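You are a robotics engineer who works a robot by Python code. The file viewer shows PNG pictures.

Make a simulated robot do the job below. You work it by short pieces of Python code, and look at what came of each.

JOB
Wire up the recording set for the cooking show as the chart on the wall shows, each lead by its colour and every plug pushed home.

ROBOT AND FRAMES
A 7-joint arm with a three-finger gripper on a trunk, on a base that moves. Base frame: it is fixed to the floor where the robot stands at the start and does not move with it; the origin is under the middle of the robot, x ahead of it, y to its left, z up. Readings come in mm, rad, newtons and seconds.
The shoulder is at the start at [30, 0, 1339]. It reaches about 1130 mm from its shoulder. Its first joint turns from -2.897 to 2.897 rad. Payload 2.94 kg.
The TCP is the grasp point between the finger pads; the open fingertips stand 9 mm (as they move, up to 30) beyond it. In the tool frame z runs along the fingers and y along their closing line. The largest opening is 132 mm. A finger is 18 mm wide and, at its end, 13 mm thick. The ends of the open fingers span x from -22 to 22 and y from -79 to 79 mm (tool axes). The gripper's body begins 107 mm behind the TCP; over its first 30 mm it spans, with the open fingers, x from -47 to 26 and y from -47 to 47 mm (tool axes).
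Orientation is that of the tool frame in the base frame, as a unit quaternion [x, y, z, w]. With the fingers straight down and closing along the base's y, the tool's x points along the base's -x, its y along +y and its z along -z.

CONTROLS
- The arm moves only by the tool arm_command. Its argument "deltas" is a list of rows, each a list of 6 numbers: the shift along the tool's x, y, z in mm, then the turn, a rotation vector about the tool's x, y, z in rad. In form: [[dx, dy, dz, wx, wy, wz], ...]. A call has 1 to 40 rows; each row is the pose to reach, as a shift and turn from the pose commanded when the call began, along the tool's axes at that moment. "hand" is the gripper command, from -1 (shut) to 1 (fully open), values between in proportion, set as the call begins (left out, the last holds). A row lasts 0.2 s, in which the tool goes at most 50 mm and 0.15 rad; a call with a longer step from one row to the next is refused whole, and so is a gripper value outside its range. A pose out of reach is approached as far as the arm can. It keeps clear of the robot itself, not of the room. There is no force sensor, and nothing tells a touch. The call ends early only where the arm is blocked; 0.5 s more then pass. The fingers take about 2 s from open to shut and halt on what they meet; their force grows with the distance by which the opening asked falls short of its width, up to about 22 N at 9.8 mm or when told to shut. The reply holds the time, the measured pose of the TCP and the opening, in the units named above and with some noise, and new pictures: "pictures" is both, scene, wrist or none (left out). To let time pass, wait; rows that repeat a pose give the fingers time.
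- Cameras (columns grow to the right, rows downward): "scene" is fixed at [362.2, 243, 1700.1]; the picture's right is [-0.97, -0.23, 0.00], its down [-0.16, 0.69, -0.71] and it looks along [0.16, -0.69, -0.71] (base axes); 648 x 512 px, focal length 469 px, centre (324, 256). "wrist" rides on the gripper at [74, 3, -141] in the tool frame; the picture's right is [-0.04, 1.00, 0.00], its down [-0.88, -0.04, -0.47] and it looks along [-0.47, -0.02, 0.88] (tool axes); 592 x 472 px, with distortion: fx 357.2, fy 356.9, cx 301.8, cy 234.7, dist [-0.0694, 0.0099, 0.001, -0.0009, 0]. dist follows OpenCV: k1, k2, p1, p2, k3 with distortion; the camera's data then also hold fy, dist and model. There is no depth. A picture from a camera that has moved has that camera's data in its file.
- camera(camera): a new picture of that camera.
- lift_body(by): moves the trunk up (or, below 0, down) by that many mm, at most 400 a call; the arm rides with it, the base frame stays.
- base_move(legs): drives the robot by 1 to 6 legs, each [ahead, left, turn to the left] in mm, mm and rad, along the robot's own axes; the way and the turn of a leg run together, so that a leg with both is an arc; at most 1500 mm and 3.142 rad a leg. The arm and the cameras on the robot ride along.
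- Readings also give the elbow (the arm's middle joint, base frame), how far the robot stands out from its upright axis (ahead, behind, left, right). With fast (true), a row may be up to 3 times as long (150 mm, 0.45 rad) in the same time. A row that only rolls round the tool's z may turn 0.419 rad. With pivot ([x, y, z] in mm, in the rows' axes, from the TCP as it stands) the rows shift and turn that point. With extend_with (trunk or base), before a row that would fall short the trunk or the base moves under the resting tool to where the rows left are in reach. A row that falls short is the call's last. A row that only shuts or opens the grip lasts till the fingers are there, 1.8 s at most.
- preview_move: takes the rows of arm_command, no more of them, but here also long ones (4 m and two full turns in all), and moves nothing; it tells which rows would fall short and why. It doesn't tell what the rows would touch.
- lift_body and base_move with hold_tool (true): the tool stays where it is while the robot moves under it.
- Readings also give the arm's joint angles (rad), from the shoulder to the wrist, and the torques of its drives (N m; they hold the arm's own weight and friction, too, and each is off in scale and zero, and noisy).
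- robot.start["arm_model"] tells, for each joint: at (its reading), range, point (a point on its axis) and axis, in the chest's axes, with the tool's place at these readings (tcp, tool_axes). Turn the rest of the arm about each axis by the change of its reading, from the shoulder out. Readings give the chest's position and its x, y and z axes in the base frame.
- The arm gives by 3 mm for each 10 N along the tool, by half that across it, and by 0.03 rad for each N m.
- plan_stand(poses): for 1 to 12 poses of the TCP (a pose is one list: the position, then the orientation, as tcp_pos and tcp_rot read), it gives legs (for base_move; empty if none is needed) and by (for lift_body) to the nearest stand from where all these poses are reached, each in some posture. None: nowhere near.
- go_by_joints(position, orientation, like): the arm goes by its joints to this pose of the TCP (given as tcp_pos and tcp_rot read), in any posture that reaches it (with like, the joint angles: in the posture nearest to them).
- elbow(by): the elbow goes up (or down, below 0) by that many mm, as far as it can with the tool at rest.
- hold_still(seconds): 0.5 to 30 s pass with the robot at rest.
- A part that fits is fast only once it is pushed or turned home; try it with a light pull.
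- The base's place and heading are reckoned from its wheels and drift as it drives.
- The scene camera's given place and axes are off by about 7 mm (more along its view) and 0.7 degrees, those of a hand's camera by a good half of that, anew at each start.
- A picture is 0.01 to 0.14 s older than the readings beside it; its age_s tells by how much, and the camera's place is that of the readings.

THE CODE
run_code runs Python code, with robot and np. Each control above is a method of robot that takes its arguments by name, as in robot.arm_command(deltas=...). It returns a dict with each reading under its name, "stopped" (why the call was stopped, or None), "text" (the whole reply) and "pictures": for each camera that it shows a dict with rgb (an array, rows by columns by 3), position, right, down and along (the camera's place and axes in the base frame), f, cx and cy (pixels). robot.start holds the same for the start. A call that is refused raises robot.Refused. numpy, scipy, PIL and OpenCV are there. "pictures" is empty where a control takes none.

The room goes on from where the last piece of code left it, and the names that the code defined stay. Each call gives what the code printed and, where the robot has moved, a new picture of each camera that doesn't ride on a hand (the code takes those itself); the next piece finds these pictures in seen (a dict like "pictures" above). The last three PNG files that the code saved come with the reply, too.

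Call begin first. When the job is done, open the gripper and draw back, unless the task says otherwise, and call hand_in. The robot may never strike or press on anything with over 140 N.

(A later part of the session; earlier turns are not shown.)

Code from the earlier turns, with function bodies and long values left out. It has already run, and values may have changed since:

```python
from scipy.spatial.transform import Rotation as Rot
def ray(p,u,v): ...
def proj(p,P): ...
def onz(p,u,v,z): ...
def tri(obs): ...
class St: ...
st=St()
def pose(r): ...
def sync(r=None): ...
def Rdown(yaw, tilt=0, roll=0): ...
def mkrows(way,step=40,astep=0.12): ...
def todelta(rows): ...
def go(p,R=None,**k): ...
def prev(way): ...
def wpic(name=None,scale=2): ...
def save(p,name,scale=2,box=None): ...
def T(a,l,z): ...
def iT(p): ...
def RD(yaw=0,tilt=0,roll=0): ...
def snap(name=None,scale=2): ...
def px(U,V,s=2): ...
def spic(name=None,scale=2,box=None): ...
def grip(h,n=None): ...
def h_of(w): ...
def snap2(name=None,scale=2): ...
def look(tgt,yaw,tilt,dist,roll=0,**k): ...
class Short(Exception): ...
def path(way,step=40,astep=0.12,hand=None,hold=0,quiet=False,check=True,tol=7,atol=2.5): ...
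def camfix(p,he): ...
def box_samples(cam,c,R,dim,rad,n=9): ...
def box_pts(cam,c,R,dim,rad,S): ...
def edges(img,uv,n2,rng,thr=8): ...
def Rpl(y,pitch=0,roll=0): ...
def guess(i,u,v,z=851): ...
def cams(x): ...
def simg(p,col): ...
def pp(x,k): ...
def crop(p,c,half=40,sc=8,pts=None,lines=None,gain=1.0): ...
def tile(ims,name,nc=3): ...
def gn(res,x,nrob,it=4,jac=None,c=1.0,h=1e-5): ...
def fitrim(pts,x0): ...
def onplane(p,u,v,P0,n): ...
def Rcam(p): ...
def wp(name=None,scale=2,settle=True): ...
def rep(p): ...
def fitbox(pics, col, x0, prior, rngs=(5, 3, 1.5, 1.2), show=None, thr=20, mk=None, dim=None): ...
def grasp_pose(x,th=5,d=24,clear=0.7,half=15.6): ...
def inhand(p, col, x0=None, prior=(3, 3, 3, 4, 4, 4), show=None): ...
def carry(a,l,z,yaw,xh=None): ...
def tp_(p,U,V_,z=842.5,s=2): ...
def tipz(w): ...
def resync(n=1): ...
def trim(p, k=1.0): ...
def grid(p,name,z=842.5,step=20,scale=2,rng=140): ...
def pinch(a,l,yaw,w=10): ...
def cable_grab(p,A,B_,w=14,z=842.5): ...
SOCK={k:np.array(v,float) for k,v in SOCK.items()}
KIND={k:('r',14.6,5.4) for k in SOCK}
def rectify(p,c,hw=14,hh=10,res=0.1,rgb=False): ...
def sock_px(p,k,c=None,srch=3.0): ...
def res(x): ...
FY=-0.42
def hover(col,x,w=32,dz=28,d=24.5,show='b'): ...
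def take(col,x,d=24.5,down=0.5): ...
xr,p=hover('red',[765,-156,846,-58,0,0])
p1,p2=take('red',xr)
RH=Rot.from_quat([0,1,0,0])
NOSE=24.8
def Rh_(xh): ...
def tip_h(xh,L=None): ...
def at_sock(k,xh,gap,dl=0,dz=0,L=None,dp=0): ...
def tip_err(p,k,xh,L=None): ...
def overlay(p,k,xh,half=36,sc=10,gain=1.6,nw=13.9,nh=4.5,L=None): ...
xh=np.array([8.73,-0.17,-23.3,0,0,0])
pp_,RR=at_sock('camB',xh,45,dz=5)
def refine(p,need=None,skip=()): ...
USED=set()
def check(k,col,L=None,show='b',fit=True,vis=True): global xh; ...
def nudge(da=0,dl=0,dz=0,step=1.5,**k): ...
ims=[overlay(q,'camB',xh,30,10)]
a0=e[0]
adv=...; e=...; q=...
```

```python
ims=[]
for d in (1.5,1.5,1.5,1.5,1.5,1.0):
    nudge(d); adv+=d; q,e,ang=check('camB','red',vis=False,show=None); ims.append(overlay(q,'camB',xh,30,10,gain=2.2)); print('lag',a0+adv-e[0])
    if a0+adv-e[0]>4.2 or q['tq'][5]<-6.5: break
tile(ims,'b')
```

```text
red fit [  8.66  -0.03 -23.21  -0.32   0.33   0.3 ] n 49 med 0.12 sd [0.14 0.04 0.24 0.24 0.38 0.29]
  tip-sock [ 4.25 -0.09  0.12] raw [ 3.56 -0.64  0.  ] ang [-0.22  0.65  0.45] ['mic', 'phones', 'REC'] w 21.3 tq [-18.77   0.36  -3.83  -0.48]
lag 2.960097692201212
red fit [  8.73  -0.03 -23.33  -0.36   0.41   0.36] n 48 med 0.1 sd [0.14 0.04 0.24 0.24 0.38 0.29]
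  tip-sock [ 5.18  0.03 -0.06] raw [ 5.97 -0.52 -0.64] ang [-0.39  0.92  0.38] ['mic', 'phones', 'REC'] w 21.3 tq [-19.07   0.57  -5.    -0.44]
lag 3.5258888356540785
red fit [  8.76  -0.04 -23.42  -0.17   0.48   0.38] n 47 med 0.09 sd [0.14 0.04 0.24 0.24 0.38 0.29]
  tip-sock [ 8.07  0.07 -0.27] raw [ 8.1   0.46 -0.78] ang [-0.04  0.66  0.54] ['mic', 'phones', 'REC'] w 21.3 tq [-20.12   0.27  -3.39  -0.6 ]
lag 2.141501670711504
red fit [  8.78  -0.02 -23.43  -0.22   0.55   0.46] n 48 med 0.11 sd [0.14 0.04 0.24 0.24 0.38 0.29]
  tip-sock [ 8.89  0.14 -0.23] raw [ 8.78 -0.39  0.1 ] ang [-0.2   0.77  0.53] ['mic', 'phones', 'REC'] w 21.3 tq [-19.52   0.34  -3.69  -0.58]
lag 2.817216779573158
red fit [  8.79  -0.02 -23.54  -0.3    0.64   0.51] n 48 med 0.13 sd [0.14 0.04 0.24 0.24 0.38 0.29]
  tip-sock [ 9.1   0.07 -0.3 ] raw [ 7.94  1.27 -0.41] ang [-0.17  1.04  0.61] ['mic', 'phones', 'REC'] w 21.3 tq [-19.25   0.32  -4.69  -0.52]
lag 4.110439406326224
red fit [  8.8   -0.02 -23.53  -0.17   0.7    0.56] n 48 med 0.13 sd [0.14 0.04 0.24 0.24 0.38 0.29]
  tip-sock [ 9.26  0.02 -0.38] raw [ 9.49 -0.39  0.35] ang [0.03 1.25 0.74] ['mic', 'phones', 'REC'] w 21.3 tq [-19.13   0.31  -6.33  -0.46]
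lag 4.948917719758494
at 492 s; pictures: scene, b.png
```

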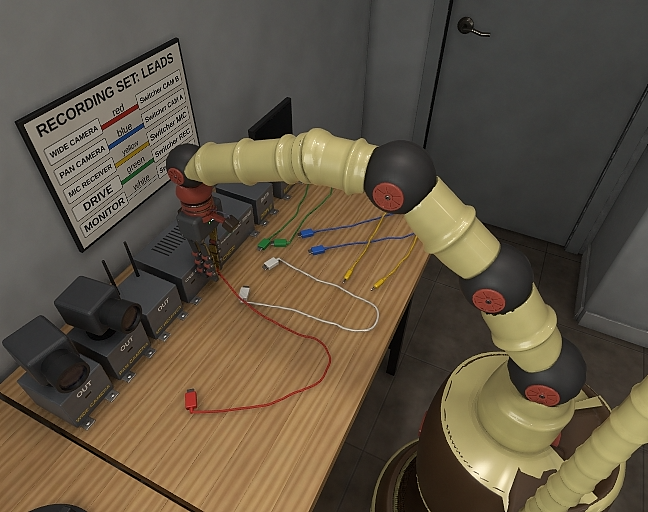

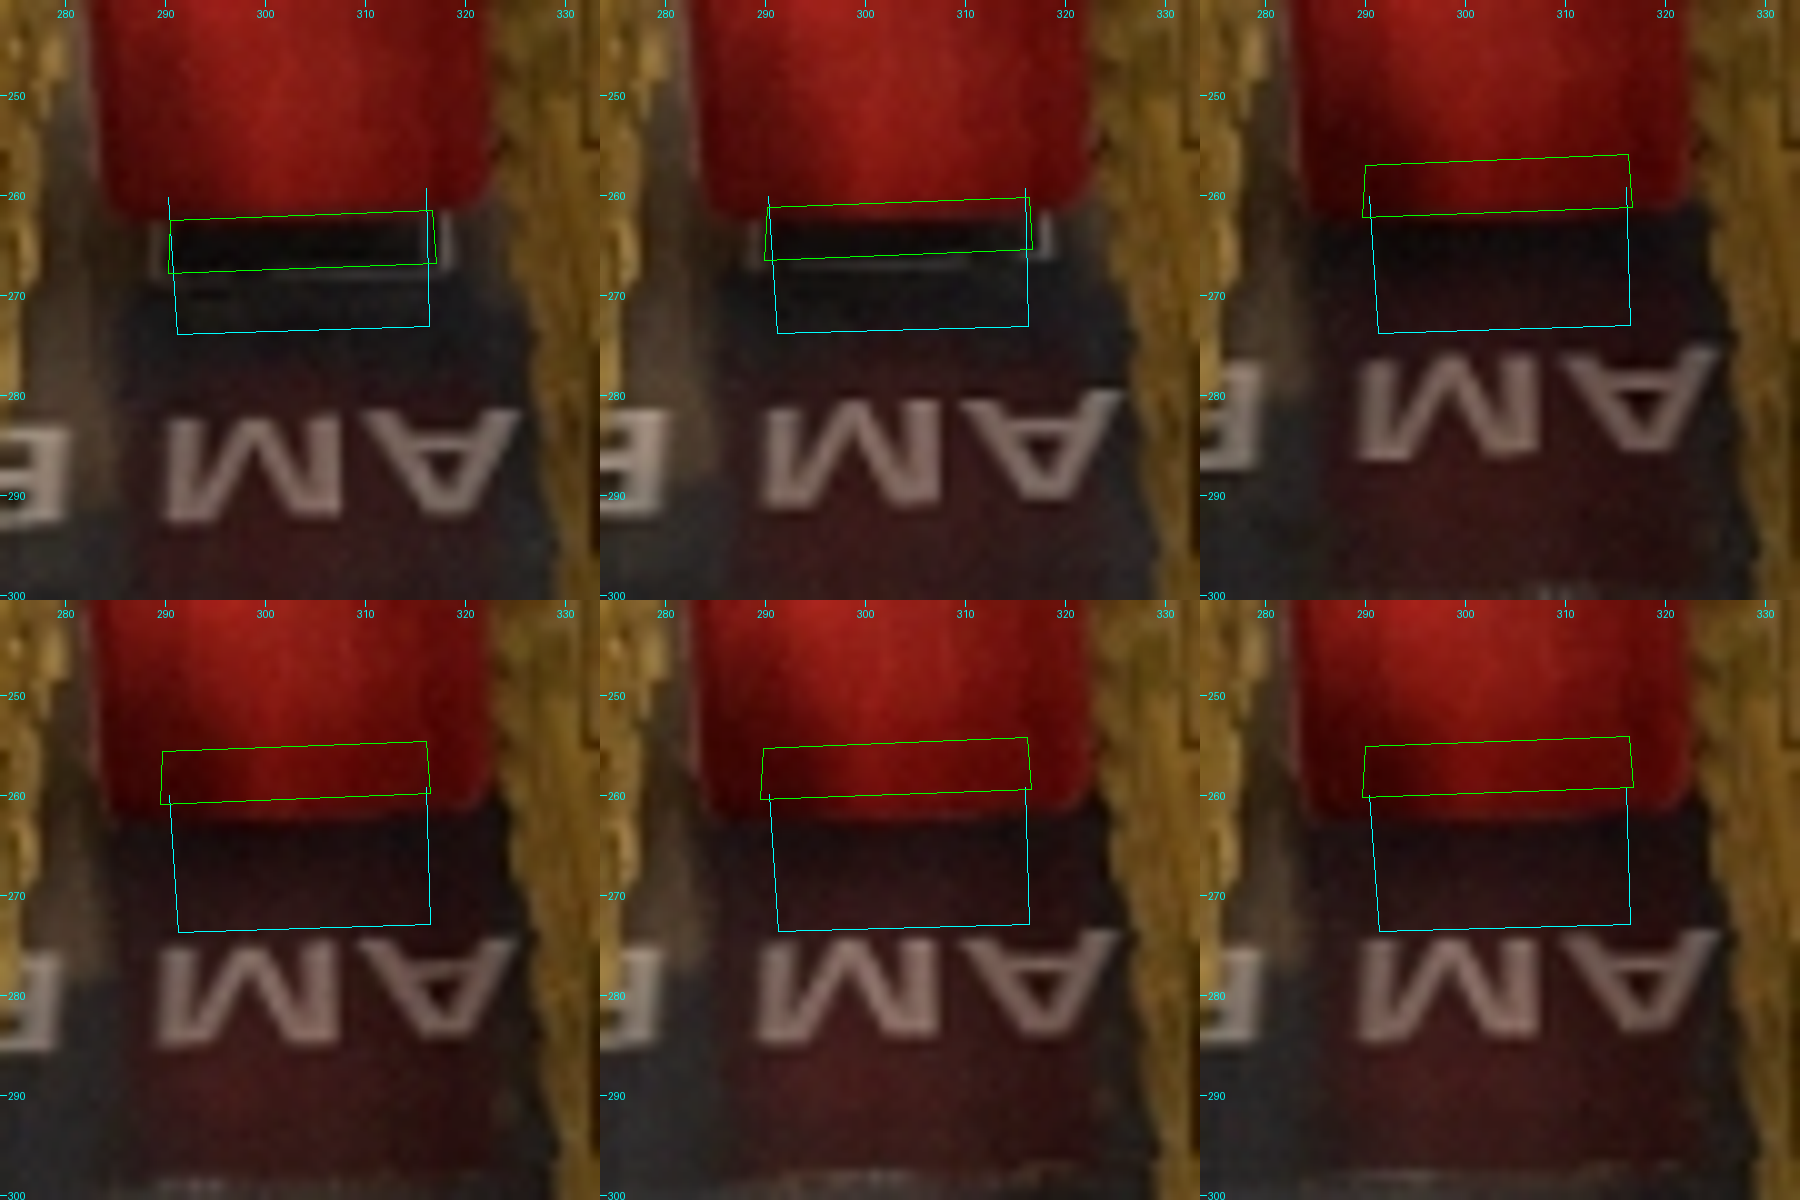

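```python
xh0=np.array([8.72,-0.04,-23.26,-0.3,0.05,0.05])
def check(k,col,L=None,show='b',fit=True,vis=True):
    global xh
    p=wp()
    if fit:
        import io,contextlib
        with contextlib.redirect_stdout(io.StringIO()): xh=inhand(p,col,xh0,(1.5,1,.3,1,.4,.3))
    q,seen_=refine(p,need=k,skip=USED|(set() if vis else {k})); e,ang=tip_err(q,k,xh,L); e0,_=tip_err(p,k,xh,L)
    print('  tip',e,'raw',e0,'ang',ang,'xh',xh[:4],[s_[0] for s_ in seen_],'w',p['w'],'tq',p['tq'][[4,5]])
    if show: overlay(q,k,xh,L=L).save(show+'.png')
    return q,e,ang
nudge(-4.5); check('camB','red',vis=False,show=None)
nudge(-1.3); check('camB','red',vis=False,show=None)
nudge(1.6); check('camB','red',vis=False,show=None)
grip(h_of(29)); USED.add('camB')
nudge(-3); go(st.p+[0,0,45],step=8,quiet=True)
def seat(k,col,pics,show='c'):
    qs=[refine(p,skip=USED)[0] for p in pics]
    x=fitbox(qs,col,[SOCK[k][0]-15.8,SOCK[k][1]+.1,SOCK[k][2],FY,0,0],[3,1,.15,1,.5,.5],rngs=(4,2,1.5,1.2),show=show)
    print(k,'gap body to face',round(SOCK[k][0]-x[0]-15.6,2)); return x
pa=wp()
go(T(800,-275,945),RD(55,10),hand=h_of(70),step=20,quiet=True,hold=3); pb=wp('a')
seat('camB','red',[pa,pb])
```

```text
tip [ 9.27 -0.04 -0.07] raw [ 9.27 -0.82  0.01] ang [-0.06  0.29  0.31] xh [  8.73  -0.04 -23.4   -0.21] ['mic', 'phones', 'REC'] w 21.3 tq [ 0.32 -2.61]
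  tip [ 9.23 -0.02 -0.03] raw [8.45 0.9  0.04] ang [-0.25  0.    0.26] xh [  8.72  -0.03 -23.38  -0.3 ] ['mic', 'phones', 'REC'] w 21.3 tq [ 0.52 -0.96]
  tip [ 9.17 -0.04 -0.14] raw [ 9.2   0.38 -0.84] ang [0.01 0.15 0.22] xh [  8.71  -0.04 -23.41  -0.15] ['mic', 'phones', 'REC'] w 21.3 tq [ 0.51 -1.92]
width 29.2 None
red fit [ 858.96 -241.02  889.79   -0.55   -0.22   -0.12] n 79 med 0.22 sd [0.08 0.05 0.1  0.29 0.41 0.45]
camB gap body to face -0.15
at 502 s; pictures: scene, a.png, c.png
```

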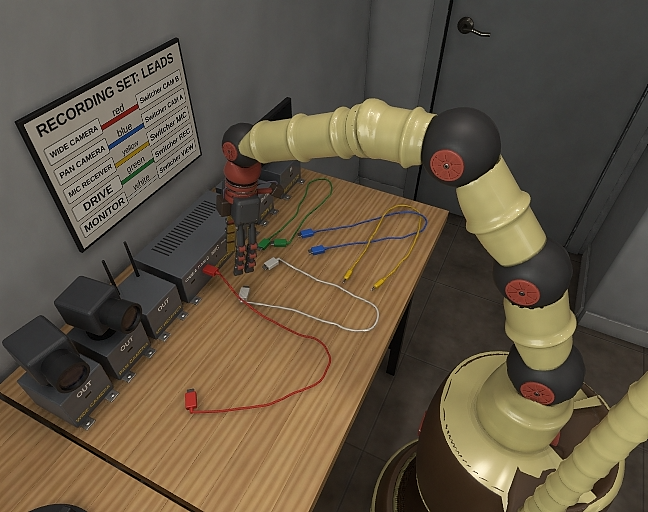

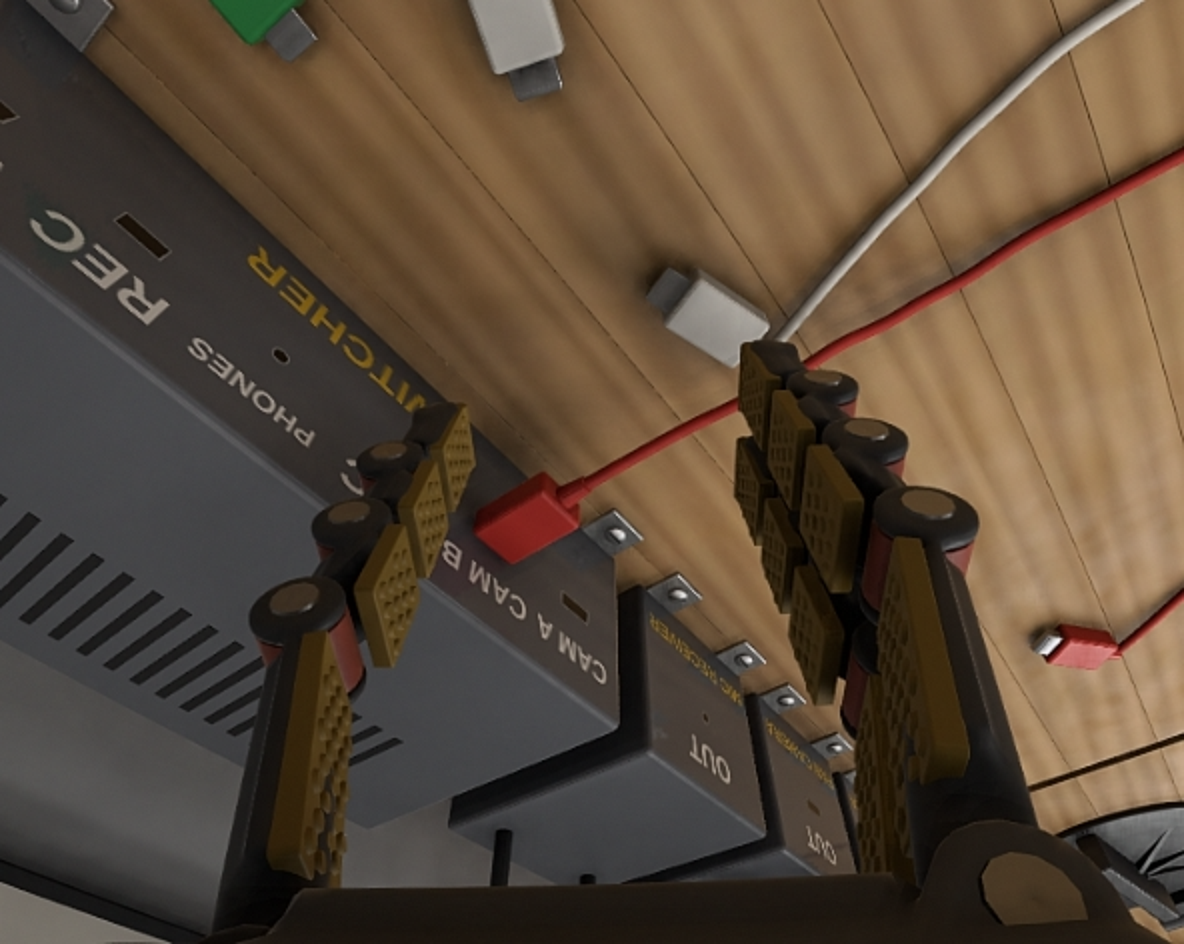

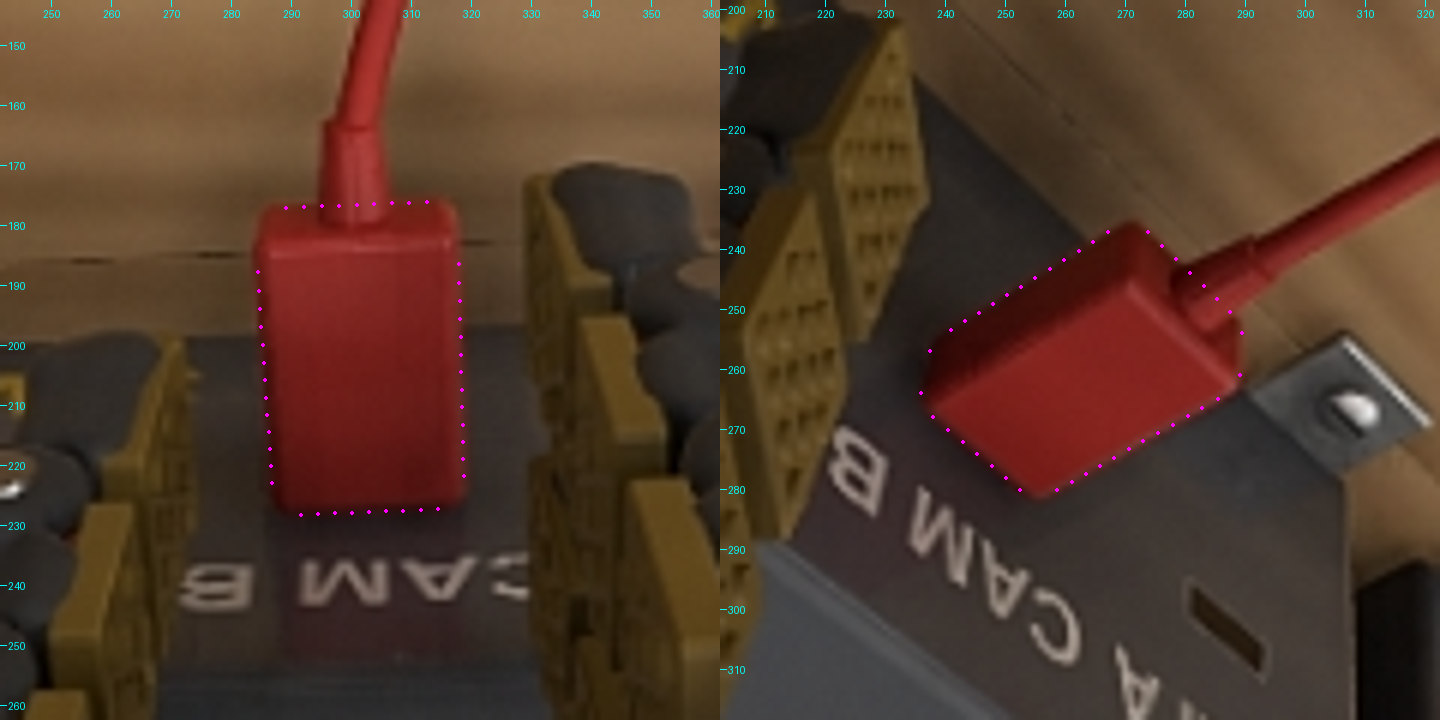

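```python
go(T(760,-200,990),RD(0,0),hand=h_of(32),quiet=True)
xr,p=hover('red',[724,31,846,-48,0,0])
```

```text
tool [718.27  38.44 896.93] d [ 0.23  0.82 -1.07] rot [-0.1  -0.28  0.07] w 32.0 tq [  0.82 -16.56 -21.64 -17.64   0.38   0.18  -0.52]
red fit [721.39  31.78 846.08 -50.79   0.08  -0.08] n 47 med 0.11 sd [0.08 0.1  0.19 0.3  0.87 0.77]
at 508 s; pictures: scene, a.png, b.png
```

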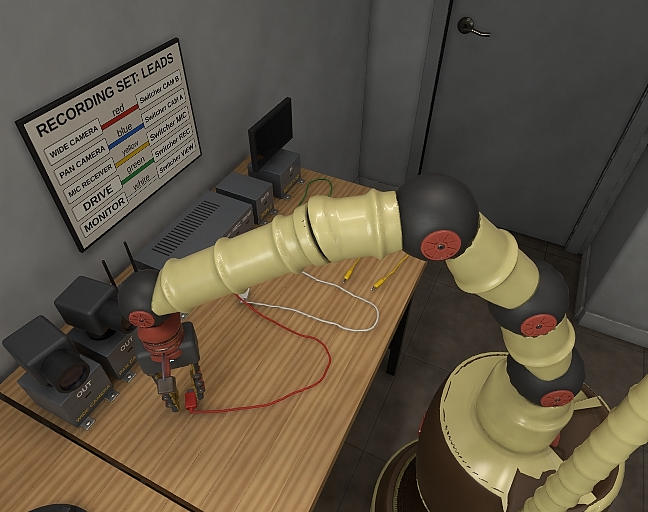

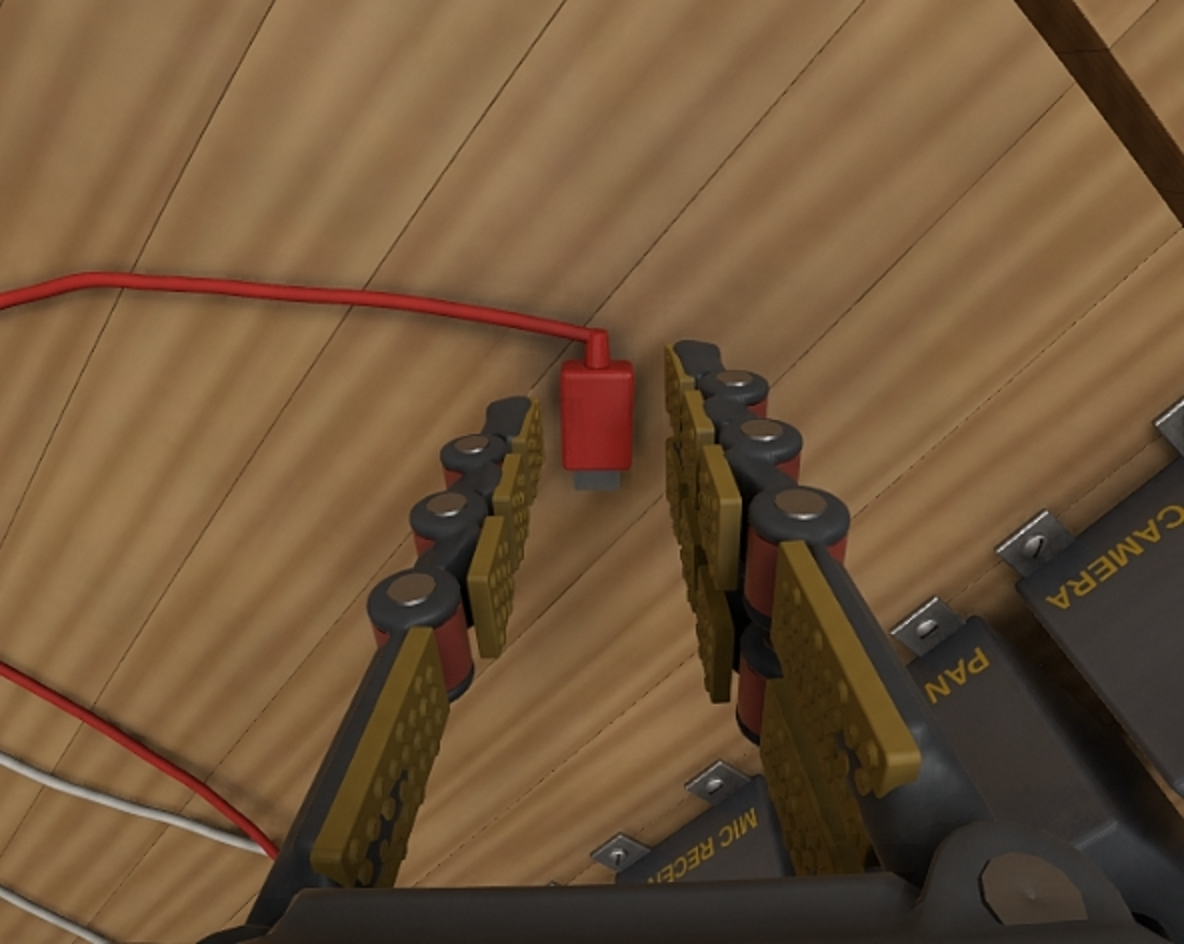

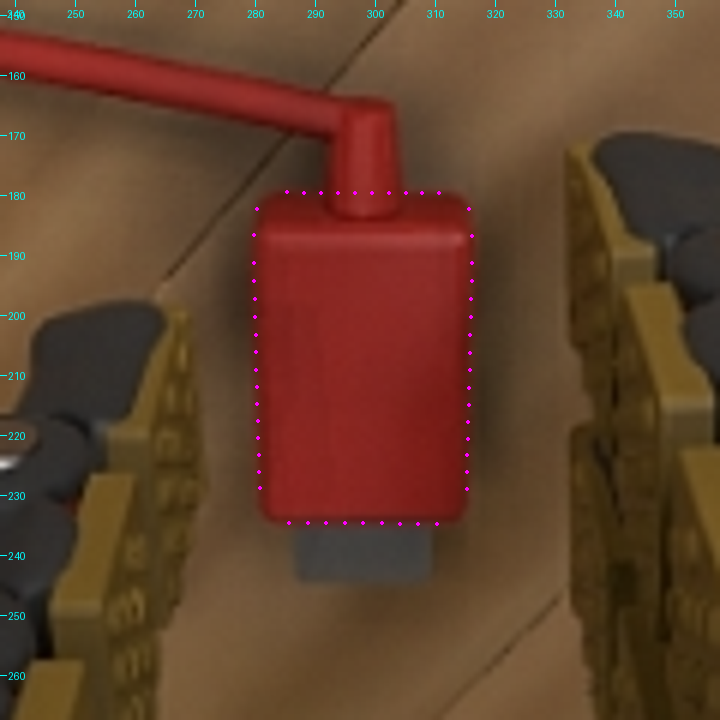

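```python
p1,p2=take('red',xr)
xh0=inhand(p2,'red',[8.9,0,-23.4,0,0,0],(3,3,.5,4,1,1)); xh=xh0.copy()
def align(k,col,L=None,gaps=(8,6.5),dz=0,fit=True):
    go(*at_sock(k,xh,9,L=L),step=8,quiet=True)
    q,e,ang=check(k,col,L=L,fit=fit)
    for g in gaps:
        nudge(-e[0]-g,-e[1]*.8,(dz-e[2])*.8); q,e,ang=check(k,col,L=L,fit=fit)
    return q,e,ang
if p2['w']>15:
    go(st.p+[0,0,25],step=10,quiet=True)
    path([(T(740,-60,920),RD(-20)),at_sock('camA',xh,45,dz=5)],step=15,astep=0.08,quiet=True)
    q,e,ang=align('camA','red'); save(q,'a')
```

```text
red fit [720.31  31.83 846.12 -50.57  -0.47   0.03] n 50 med 0.12 sd [0.08 0.1  0.19 0.28 0.79 0.73]
tool [715.33  38.2  870.23] d [-0.71  0.73  1.38] rot [ 0.12  0.19 -0.19] w 21.1 tq [  0.88 -16.72 -22.23 -16.42   0.28   0.08  -0.47]
tool [716.15  36.52 894.87] d [ 0.12 -0.95  1.02] rot [ 0.22  0.13 -0.26] w 21.1 tq [  1.03 -16.48 -21.78 -17.59   0.53  -0.01  -0.5 ]
red fit [  8.17  -0.16 -23.13  -0.28  -0.12  -0.4 ] n 53 med 0.07 sd [0.18 0.06 0.33 0.26 0.78 0.72]
  tip [-9.33 -0.28 -0.01] raw [-8.65 -0.24  0.17] ang [-0.28 -0.25  0.14] xh [  8.2   -0.08 -23.17  -0.42] ['mic', 'camA', 'MIC', 'phones'] w 21.1 tq [0.4 0. ]
  tip [-7.63  0.06  0.54] raw [-7.79 -0.53  1.17] ang [-0.19 -0.15  0.34] xh [  8.21  -0.06 -23.17  -0.45] ['mic', 'camA', 'MIC', 'phones'] w 21.1 tq [0.44 0.17]
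  tip [-6.71  0.26 -0.16] raw [-6.74 -0.72  0.25] ang [-0.23 -0.07  0.22] xh [  8.21  -0.1  -23.17  -0.39] ['mic', 'camA', 'MIC', 'phones'] w 21.1 tq [0.44 0.07]
at 526 s; pictures: scene, b.png, a.png
```

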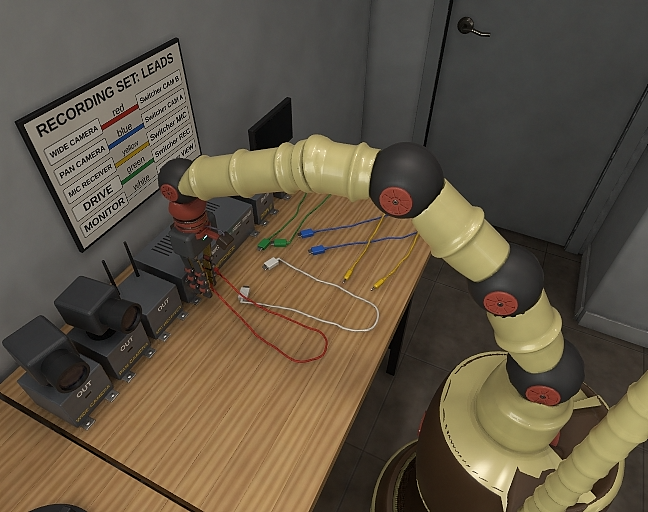

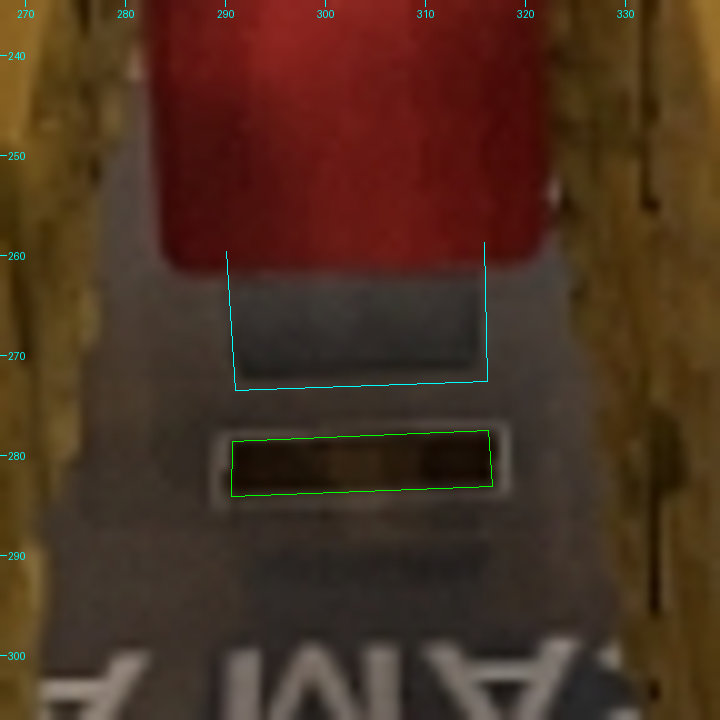

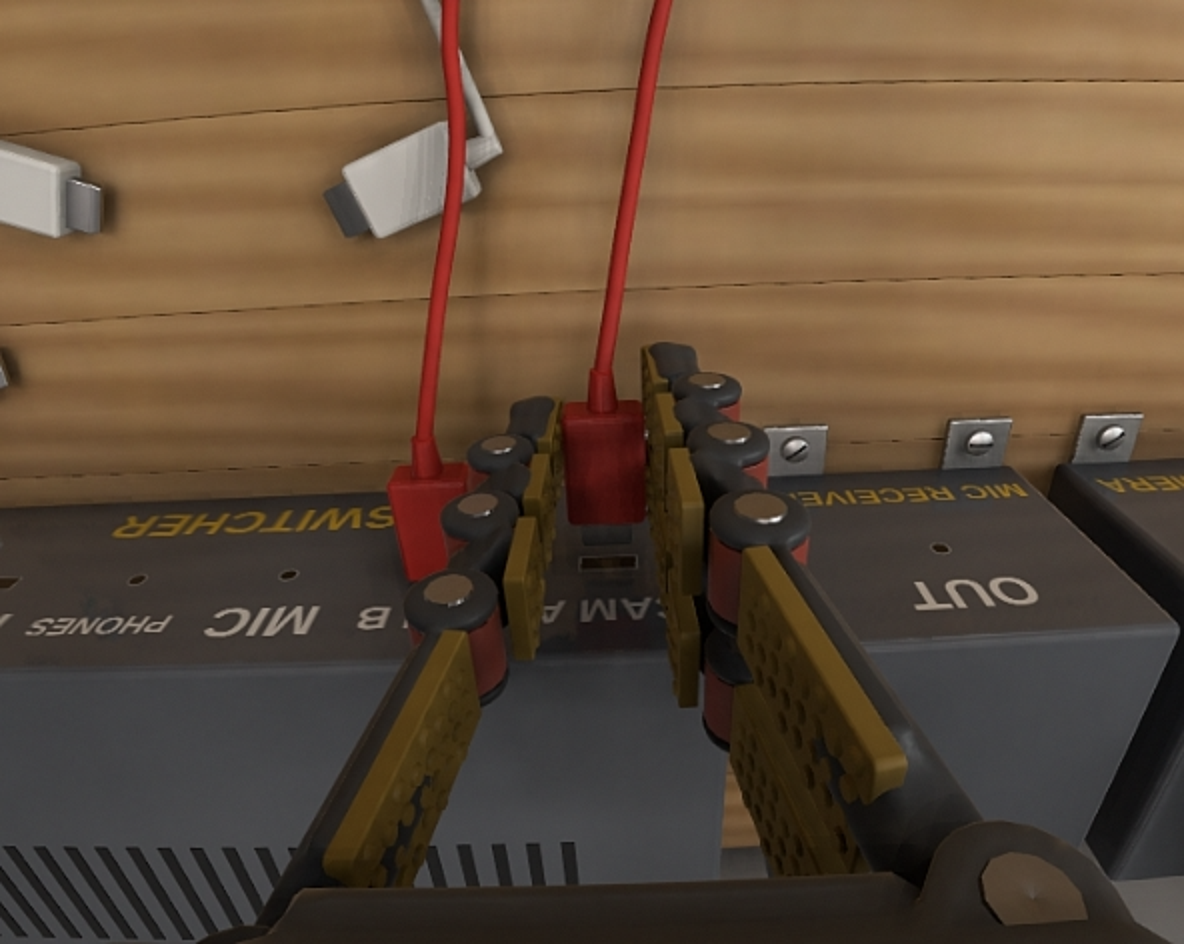

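```python
def enter(k,col,e,depth,L=None,maxlag=5.0,maxtq=6.8,fit=True,first=1.2,stepd=1.5,kz=0.0):
    nudge(-e[0]-first,-e[1]*.7,-e[2]*.7); q,e,ang=check(k,col,L=L,vis=False,show=None,fit=fit)
    nudge(0,-e[1]*.6,-e[2]*.6) if max(abs(e[1]),abs(e[2]))>0.35 else None
    a0=e[0];adv=0;t0=q['tq'][5];ims=[]
    for i in range(16):
        d=stepd if depth-e[0]>1.0 else 1.0
        nudge(d,0,-kz*e[2]); adv+=d; q,e,ang=check(k,col,L=L,vis=False,show=None,fit=fit); lag=a0+adv-e[0]; print('    lag',round(lag,2))
        ims.append(overlay(q,k,xh,30,8,gain=2.0,L=L))
        if e[0]>=depth: print('depth reached');break
        if e[0]<1.2 and lag>1.6: print('blocked at the mouth');break
        if lag>maxlag or abs(q['tq'][5]-t0)>maxtq: print('force limit');break
    tile(ims[-6:],'b'); return q,e,lag
q,e,lag=enter('camA','red',e,3.9)
nudge(-lag); q,e,ang=check('camA','red',vis=False,show=None)
```

```text
tip [-1.09 -0.36 -0.02] raw [-1.57 -0.2  -0.56] ang [-0.27 -0.06  0.21] xh [  8.24  -0.13 -23.3   -0.43] ['mic', 'MIC', 'phones'] w 21.1 tq [ 0.58 -0.02]
  tip [ 0.28 -0.24  0.09] raw [-0.57 -0.35  0.98] ang [-0.4   0.12  0.13] xh [  8.22  -0.11 -23.27  -0.61] ['mic', 'MIC', 'phones'] w 21.1 tq [ 0.43 -0.04]
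    lag 0.13
  tip [ 1.31 -0.12  0.05] raw [ 0.38 -0.35 -0.52] ang [-0.38  0.02  0.15] xh [  8.22  -0.1  -23.19  -0.57] ['mic', 'MIC', 'phones'] w 21.1 tq [ 0.48 -0.83]
    lag 0.6
  tip [ 2.07 -0.12  0.07] raw [2.62 0.35 0.82] ang [-0.55  0.02  0.12] xh [  8.24  -0.12 -23.12  -0.68] ['mic', 'MIC', 'phones'] w 21.1 tq [ 0.29 -1.27]
    lag 1.34
  tip [ 2.74 -0.14  0.13] raw [ 3.64 -0.36  0.81] ang [-0.55  0.09  0.14] xh [  8.25  -0.12 -23.1   -0.67] ['mic', 'MIC', 'phones'] w 21.1 tq [ 0.46 -2.22]
    lag 2.17
  tip [3.94 0.03 0.01] raw [4.24 0.98 0.53] ang [-0.21  0.49  0.05] xh [  8.24  -0.11 -23.22  -0.36] ['mic', 'MIC', 'phones'] w 21.1 tq [ 0.26 -3.23]
    lag 2.47
depth reached
  tip [ 3.95 -0.2   0.13] raw [ 4.04 -0.59  1.43] ang [-0.32  0.03  0.16] xh [  8.27  -0.14 -23.22  -0.47] ['mic', 'MIC', 'phones'] w 21.1 tq [ 0.61 -0.89]
at 534 s; pictures: scene, b.png
```

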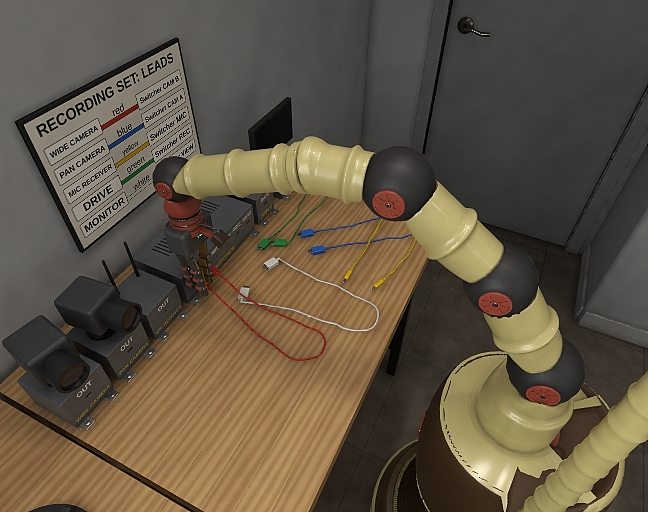

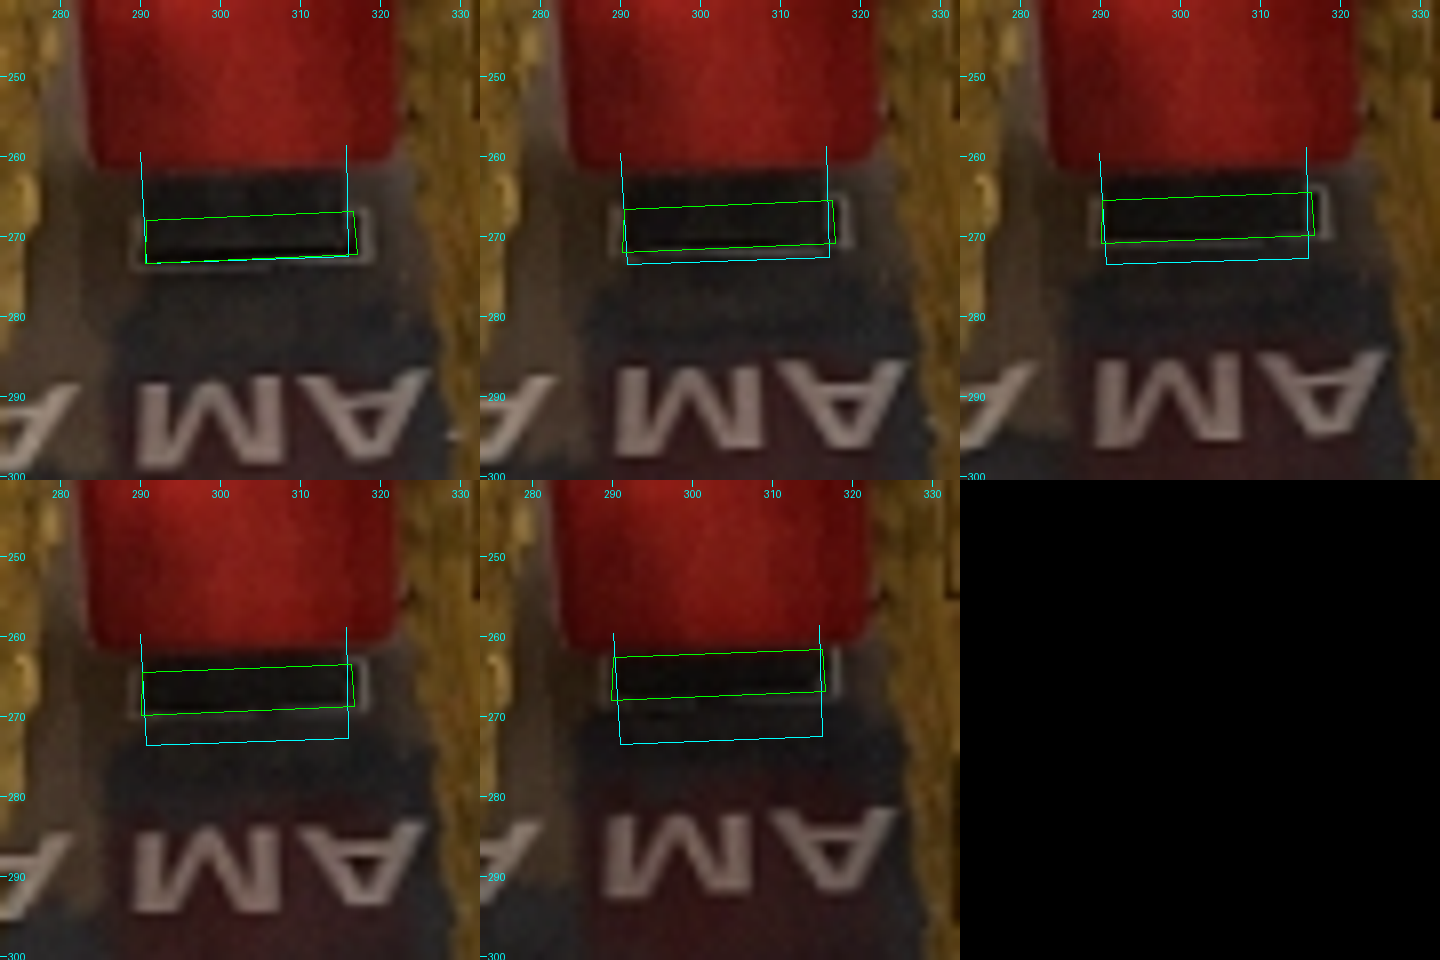

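```python
nudge(-1.0); q,e,ang=check('camA','red',vis=False,show=None)
if e[0]>3.3:
    grip(h_of(28)); robot.hold_still(seconds=1.0)
    q=refine(wp(),skip=USED|{'camA'})[0]; rep(q)
    xs=fitbox([q],'red',[SOCK['camA'][0]+e[0]-NOSE,SOCK['camA'][1],SOCK['camA'][2],FY,0,0],[2,1,1,2,4,1],rngs=(4,2,1.5,1.2),show='b')
```

```text
tip [3.91 0.03 0.13] raw [4.01 0.01 1.39] ang [-0.26 -0.05  0.06] xh [  8.24  -0.12 -23.2   -0.39] ['mic', 'MIC', 'phones'] w 21.1 tq [0.59 1.05]
width 28.6 None
tool [ 844.96 -194.95  913.16] d [ 0.16 -0.08  0.69] rot [-0.06  0.02 -0.15] w 28.6 tq [  1.25 -19.32 -23.62 -18.49   0.43   0.1   -0.46]
red fit [ 853.96 -194.98  889.55   -0.7    -1.18    0.18] n 52 med 0.08 sd [0.23 0.06 0.46 0.25 1.41 0.73]
at 537 s; pictures: scene, b.png
```

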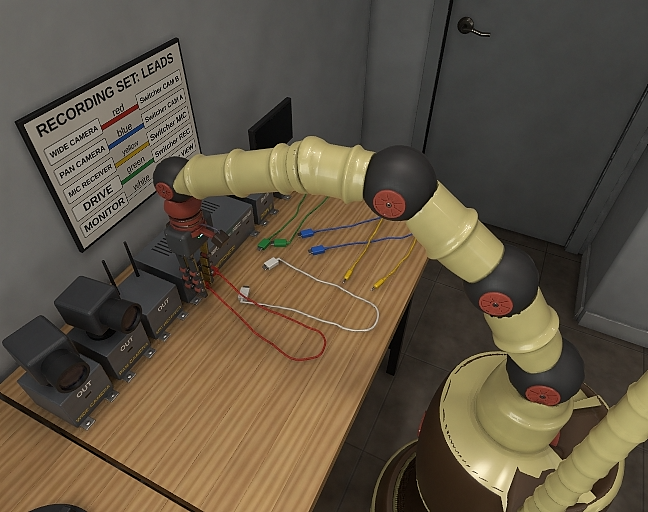

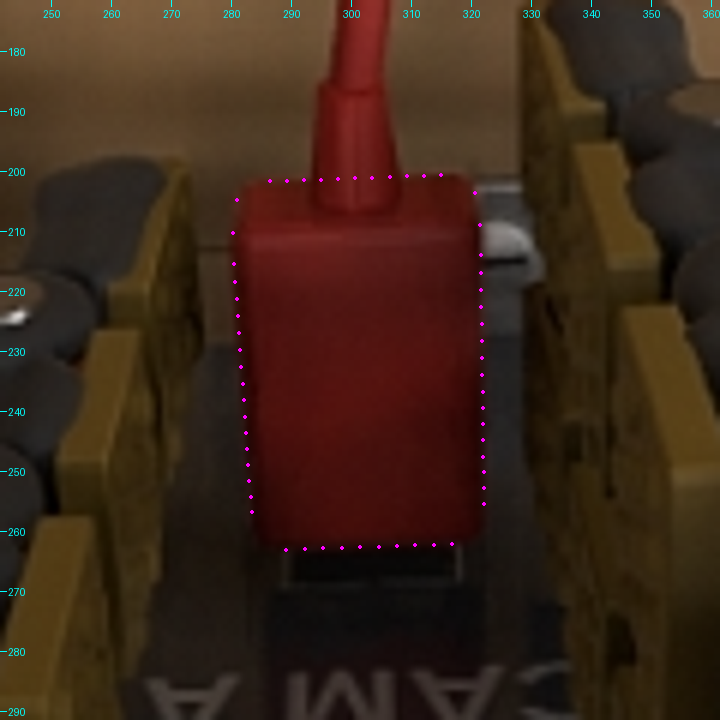

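```python
def tilt_pose(xs,th=35,z0=18,d=25.5):
    piv=T(*xs[:3])+Rpl(FY).apply([15.6-d,0,0]); R=RD(FY,th); return piv-R.apply([0,0,z0]),R
path([tilt_pose(xs,th,z0=23-5*th/35) for th in (0,7,14,21,28,35)],step=4,astep=0.05)
q,sn=refine(wp(),skip=USED|{'camA'}); rep(q); print(sn)
xs2=fitbox([q],'red',xs,[1,1,.5,2,2,1],rngs=(4,2,1.5,1.2),show='b'); save(q,'a')
```

```text
at [ 832.25 -194.27  905.3 ] err [-1.48  0.56  1.01] rot [-0.15 -0.03 -0.02] w 28.6 q [-0.12  0.18  0.38  1.67 -0.25  0.3   0.34]
tool [ 833.19 -195.15  904.51] d [-0.54 -0.32  0.22] rot [-0.1   0.01  0.04] w 28.6 tq [  0.45 -13.35 -21.51 -18.17   0.24  -1.57  -0.49]
[('mic', 0.93), ('MIC', 0.95), ('phones', 0.92)]
red fit [ 853.24 -194.83  889.96    0.05    0.37    0.48] n 44 med 0.1 sd [0.47 0.06 0.25 0.29 0.32 0.53]
at 541 s; pictures: scene, b.png, a.png
```

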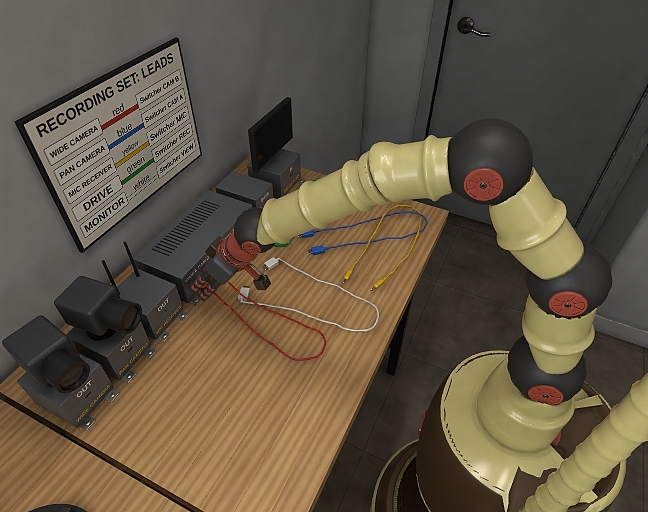

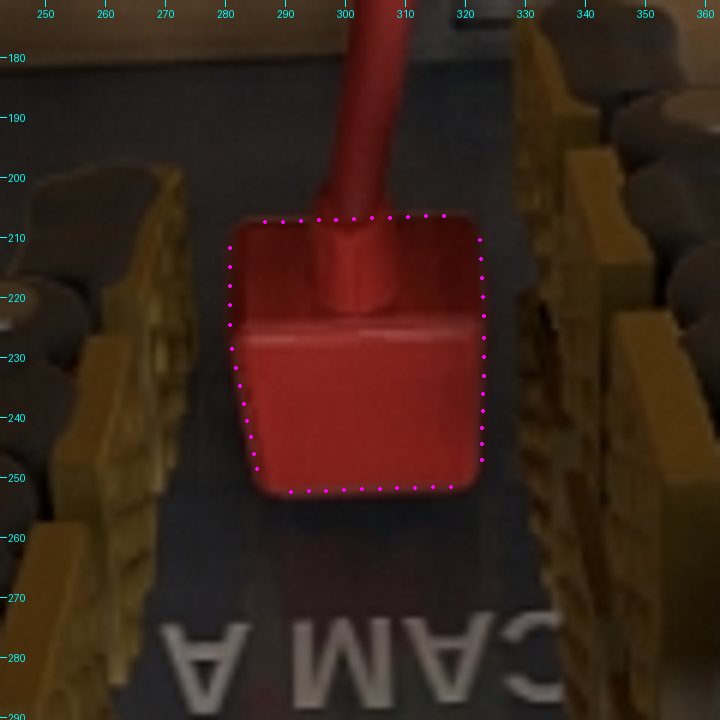

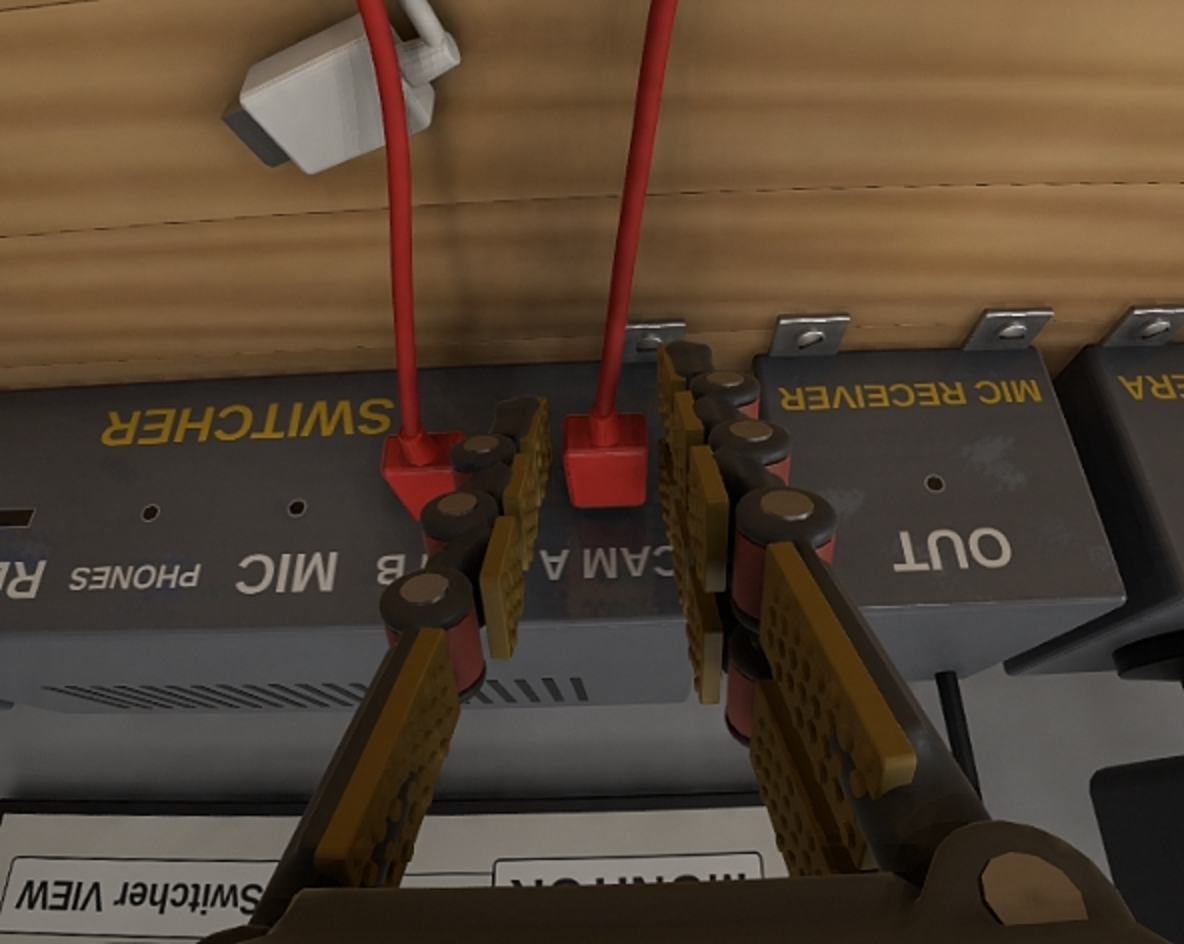

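```python
grip(-1); robot.hold_still(seconds=1)
qc,sn=refine(wp(),skip=USED|{'camA'}); rep(qc)
xs3=fitbox([qc],'red',[xs[0],SOCK['camA'][1]+.15,SOCK['camA'][2],FY,0,0],[.7,.5,.15,1,.5,.5],rngs=(3,1.5,1.2))
def to_hand(q,x):
    Rw=q['tR']*RH; return np.r_[Rw.inv().apply(T(*x[:3])-q['tp']),(Rw.inv()*Rpl(*x[3:6])).as_euler('ZYX',degrees=True)]
xh0=to_hand(qc,xs3); xh=xh0.copy(); print(xh0); check('camA','red',vis=False,show=None)
for d in (1.5,1.5,1.5,1.5,2,3,8):
    nudge(-d); q,e,ang=check('camA','red',vis=False,show=None); print(xh)
tile([crop(qc,(302,230),40,8,gain=1.5),crop(q,(302,230),40,8,gain=1.5)],'b')
```

```text
width 21.1 None
tool [ 833.58 -194.19  904.71] d [-0.16  0.64  0.42] rot [-0.21  0.03 -0.02] w 21.1 tq [  1.66 -13.51 -21.49 -18.36   0.35  -1.69  -0.46]
red fit [ 853.83 -194.46  889.62   -1.28    0.13    0.15] n 41 med 0.15 sd [0.26 0.06 0.13 0.3  0.25 0.39]
[  7.94  -0.06 -23.98  -1.02  35.1   -0.22]
  tip [ 3.84  0.31 -0.12] raw [ 3.45 -0.1  -0.21] ang [-0.88  0.27  0.21] xh [  7.9   -0.02 -23.94  -1.04] ['mic', 'MIC', 'phones'] w 21.1 tq [ 0.37 -1.75]
  tip [ 3.73  0.39 -0.06] raw [ 3.39 -0.01 -0.18] ang [-0.47  0.16 -0.05] xh [  7.92   0.07 -23.93  -0.6 ] ['mic', 'MIC', 'phones'] w 21.1 tq [ 0.15 -0.85]
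[  7.92   0.07 -23.93  -0.6   35.22  -0.2 ]
  tip [0.42 0.44 1.06] raw [-0.81  0.59  1.13] ang [-0.23 -1.15 -0.28] xh [  8.28   0.08 -23.57  -0.27] ['mic', 'MIC', 'phones'] w 21.1 tq [ 0.26 -2.27]
[  8.28   0.08 -23.57  -0.27  33.69  -0.25]
  tip [-0.19  0.35  1.21] raw [ 0.22 -0.47  1.25] ang [ 0.   -1.21 -0.27] xh [  8.39   0.1  -23.59  -0.17] ['mic', 'MIC', 'phones'] w 21.1 tq [ 0.24 -1.88]
[  8.39   0.1  -23.59  -0.17  33.63  -0.26]
  tip [-1.97 -0.15  0.83] raw [-2.37  0.35  1.03] ang [-0.41 -0.68 -0.07] xh [  8.09   0.05 -23.74  -0.51] ['mic', 'MIC', 'phones'] w 21.1 tq [ 0.22 -1.82]
[  8.09   0.05 -23.74  -0.51  34.28  -0.18]
  tip [-4.09 -0.18  0.57] raw [-4.8  -0.01  0.95] ang [-0.31 -1.18 -0.13] xh [  8.22   0.08 -23.6   -0.42] ['mic', 'MIC', 'phones'] w 21.1 tq [ 0.38 -1.56]
[  8.22   0.08 -23.6   -0.42  33.77  -0.18]
  tip [-7.41  0.06  0.05] raw [-6.7   1.01  0.67] ang [-0.34 -0.32 -0.19] xh [  7.98   0.05 -23.79  -0.43] ['mic', 'MIC', 'phones', 'REC'] w 21.1 tq [ 0.38 -1.71]
[  7.98   0.05 -23.79  -0.43  34.72  -0.26]
  tip [-16.12  -0.02   0.15] raw [-16.38   0.3    0.05] ang [-0.31 -0.14 -0.16] xh [  7.94   0.09 -23.73  -0.42] ['mic', 'MIC', 'phones', 'REC'] w 21.1 tq [ 0.34 -1.67]
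[  7.94   0.09 -23.73  -0.42  34.83  -0.23]
at 553 s; pictures: scene, b.png
```

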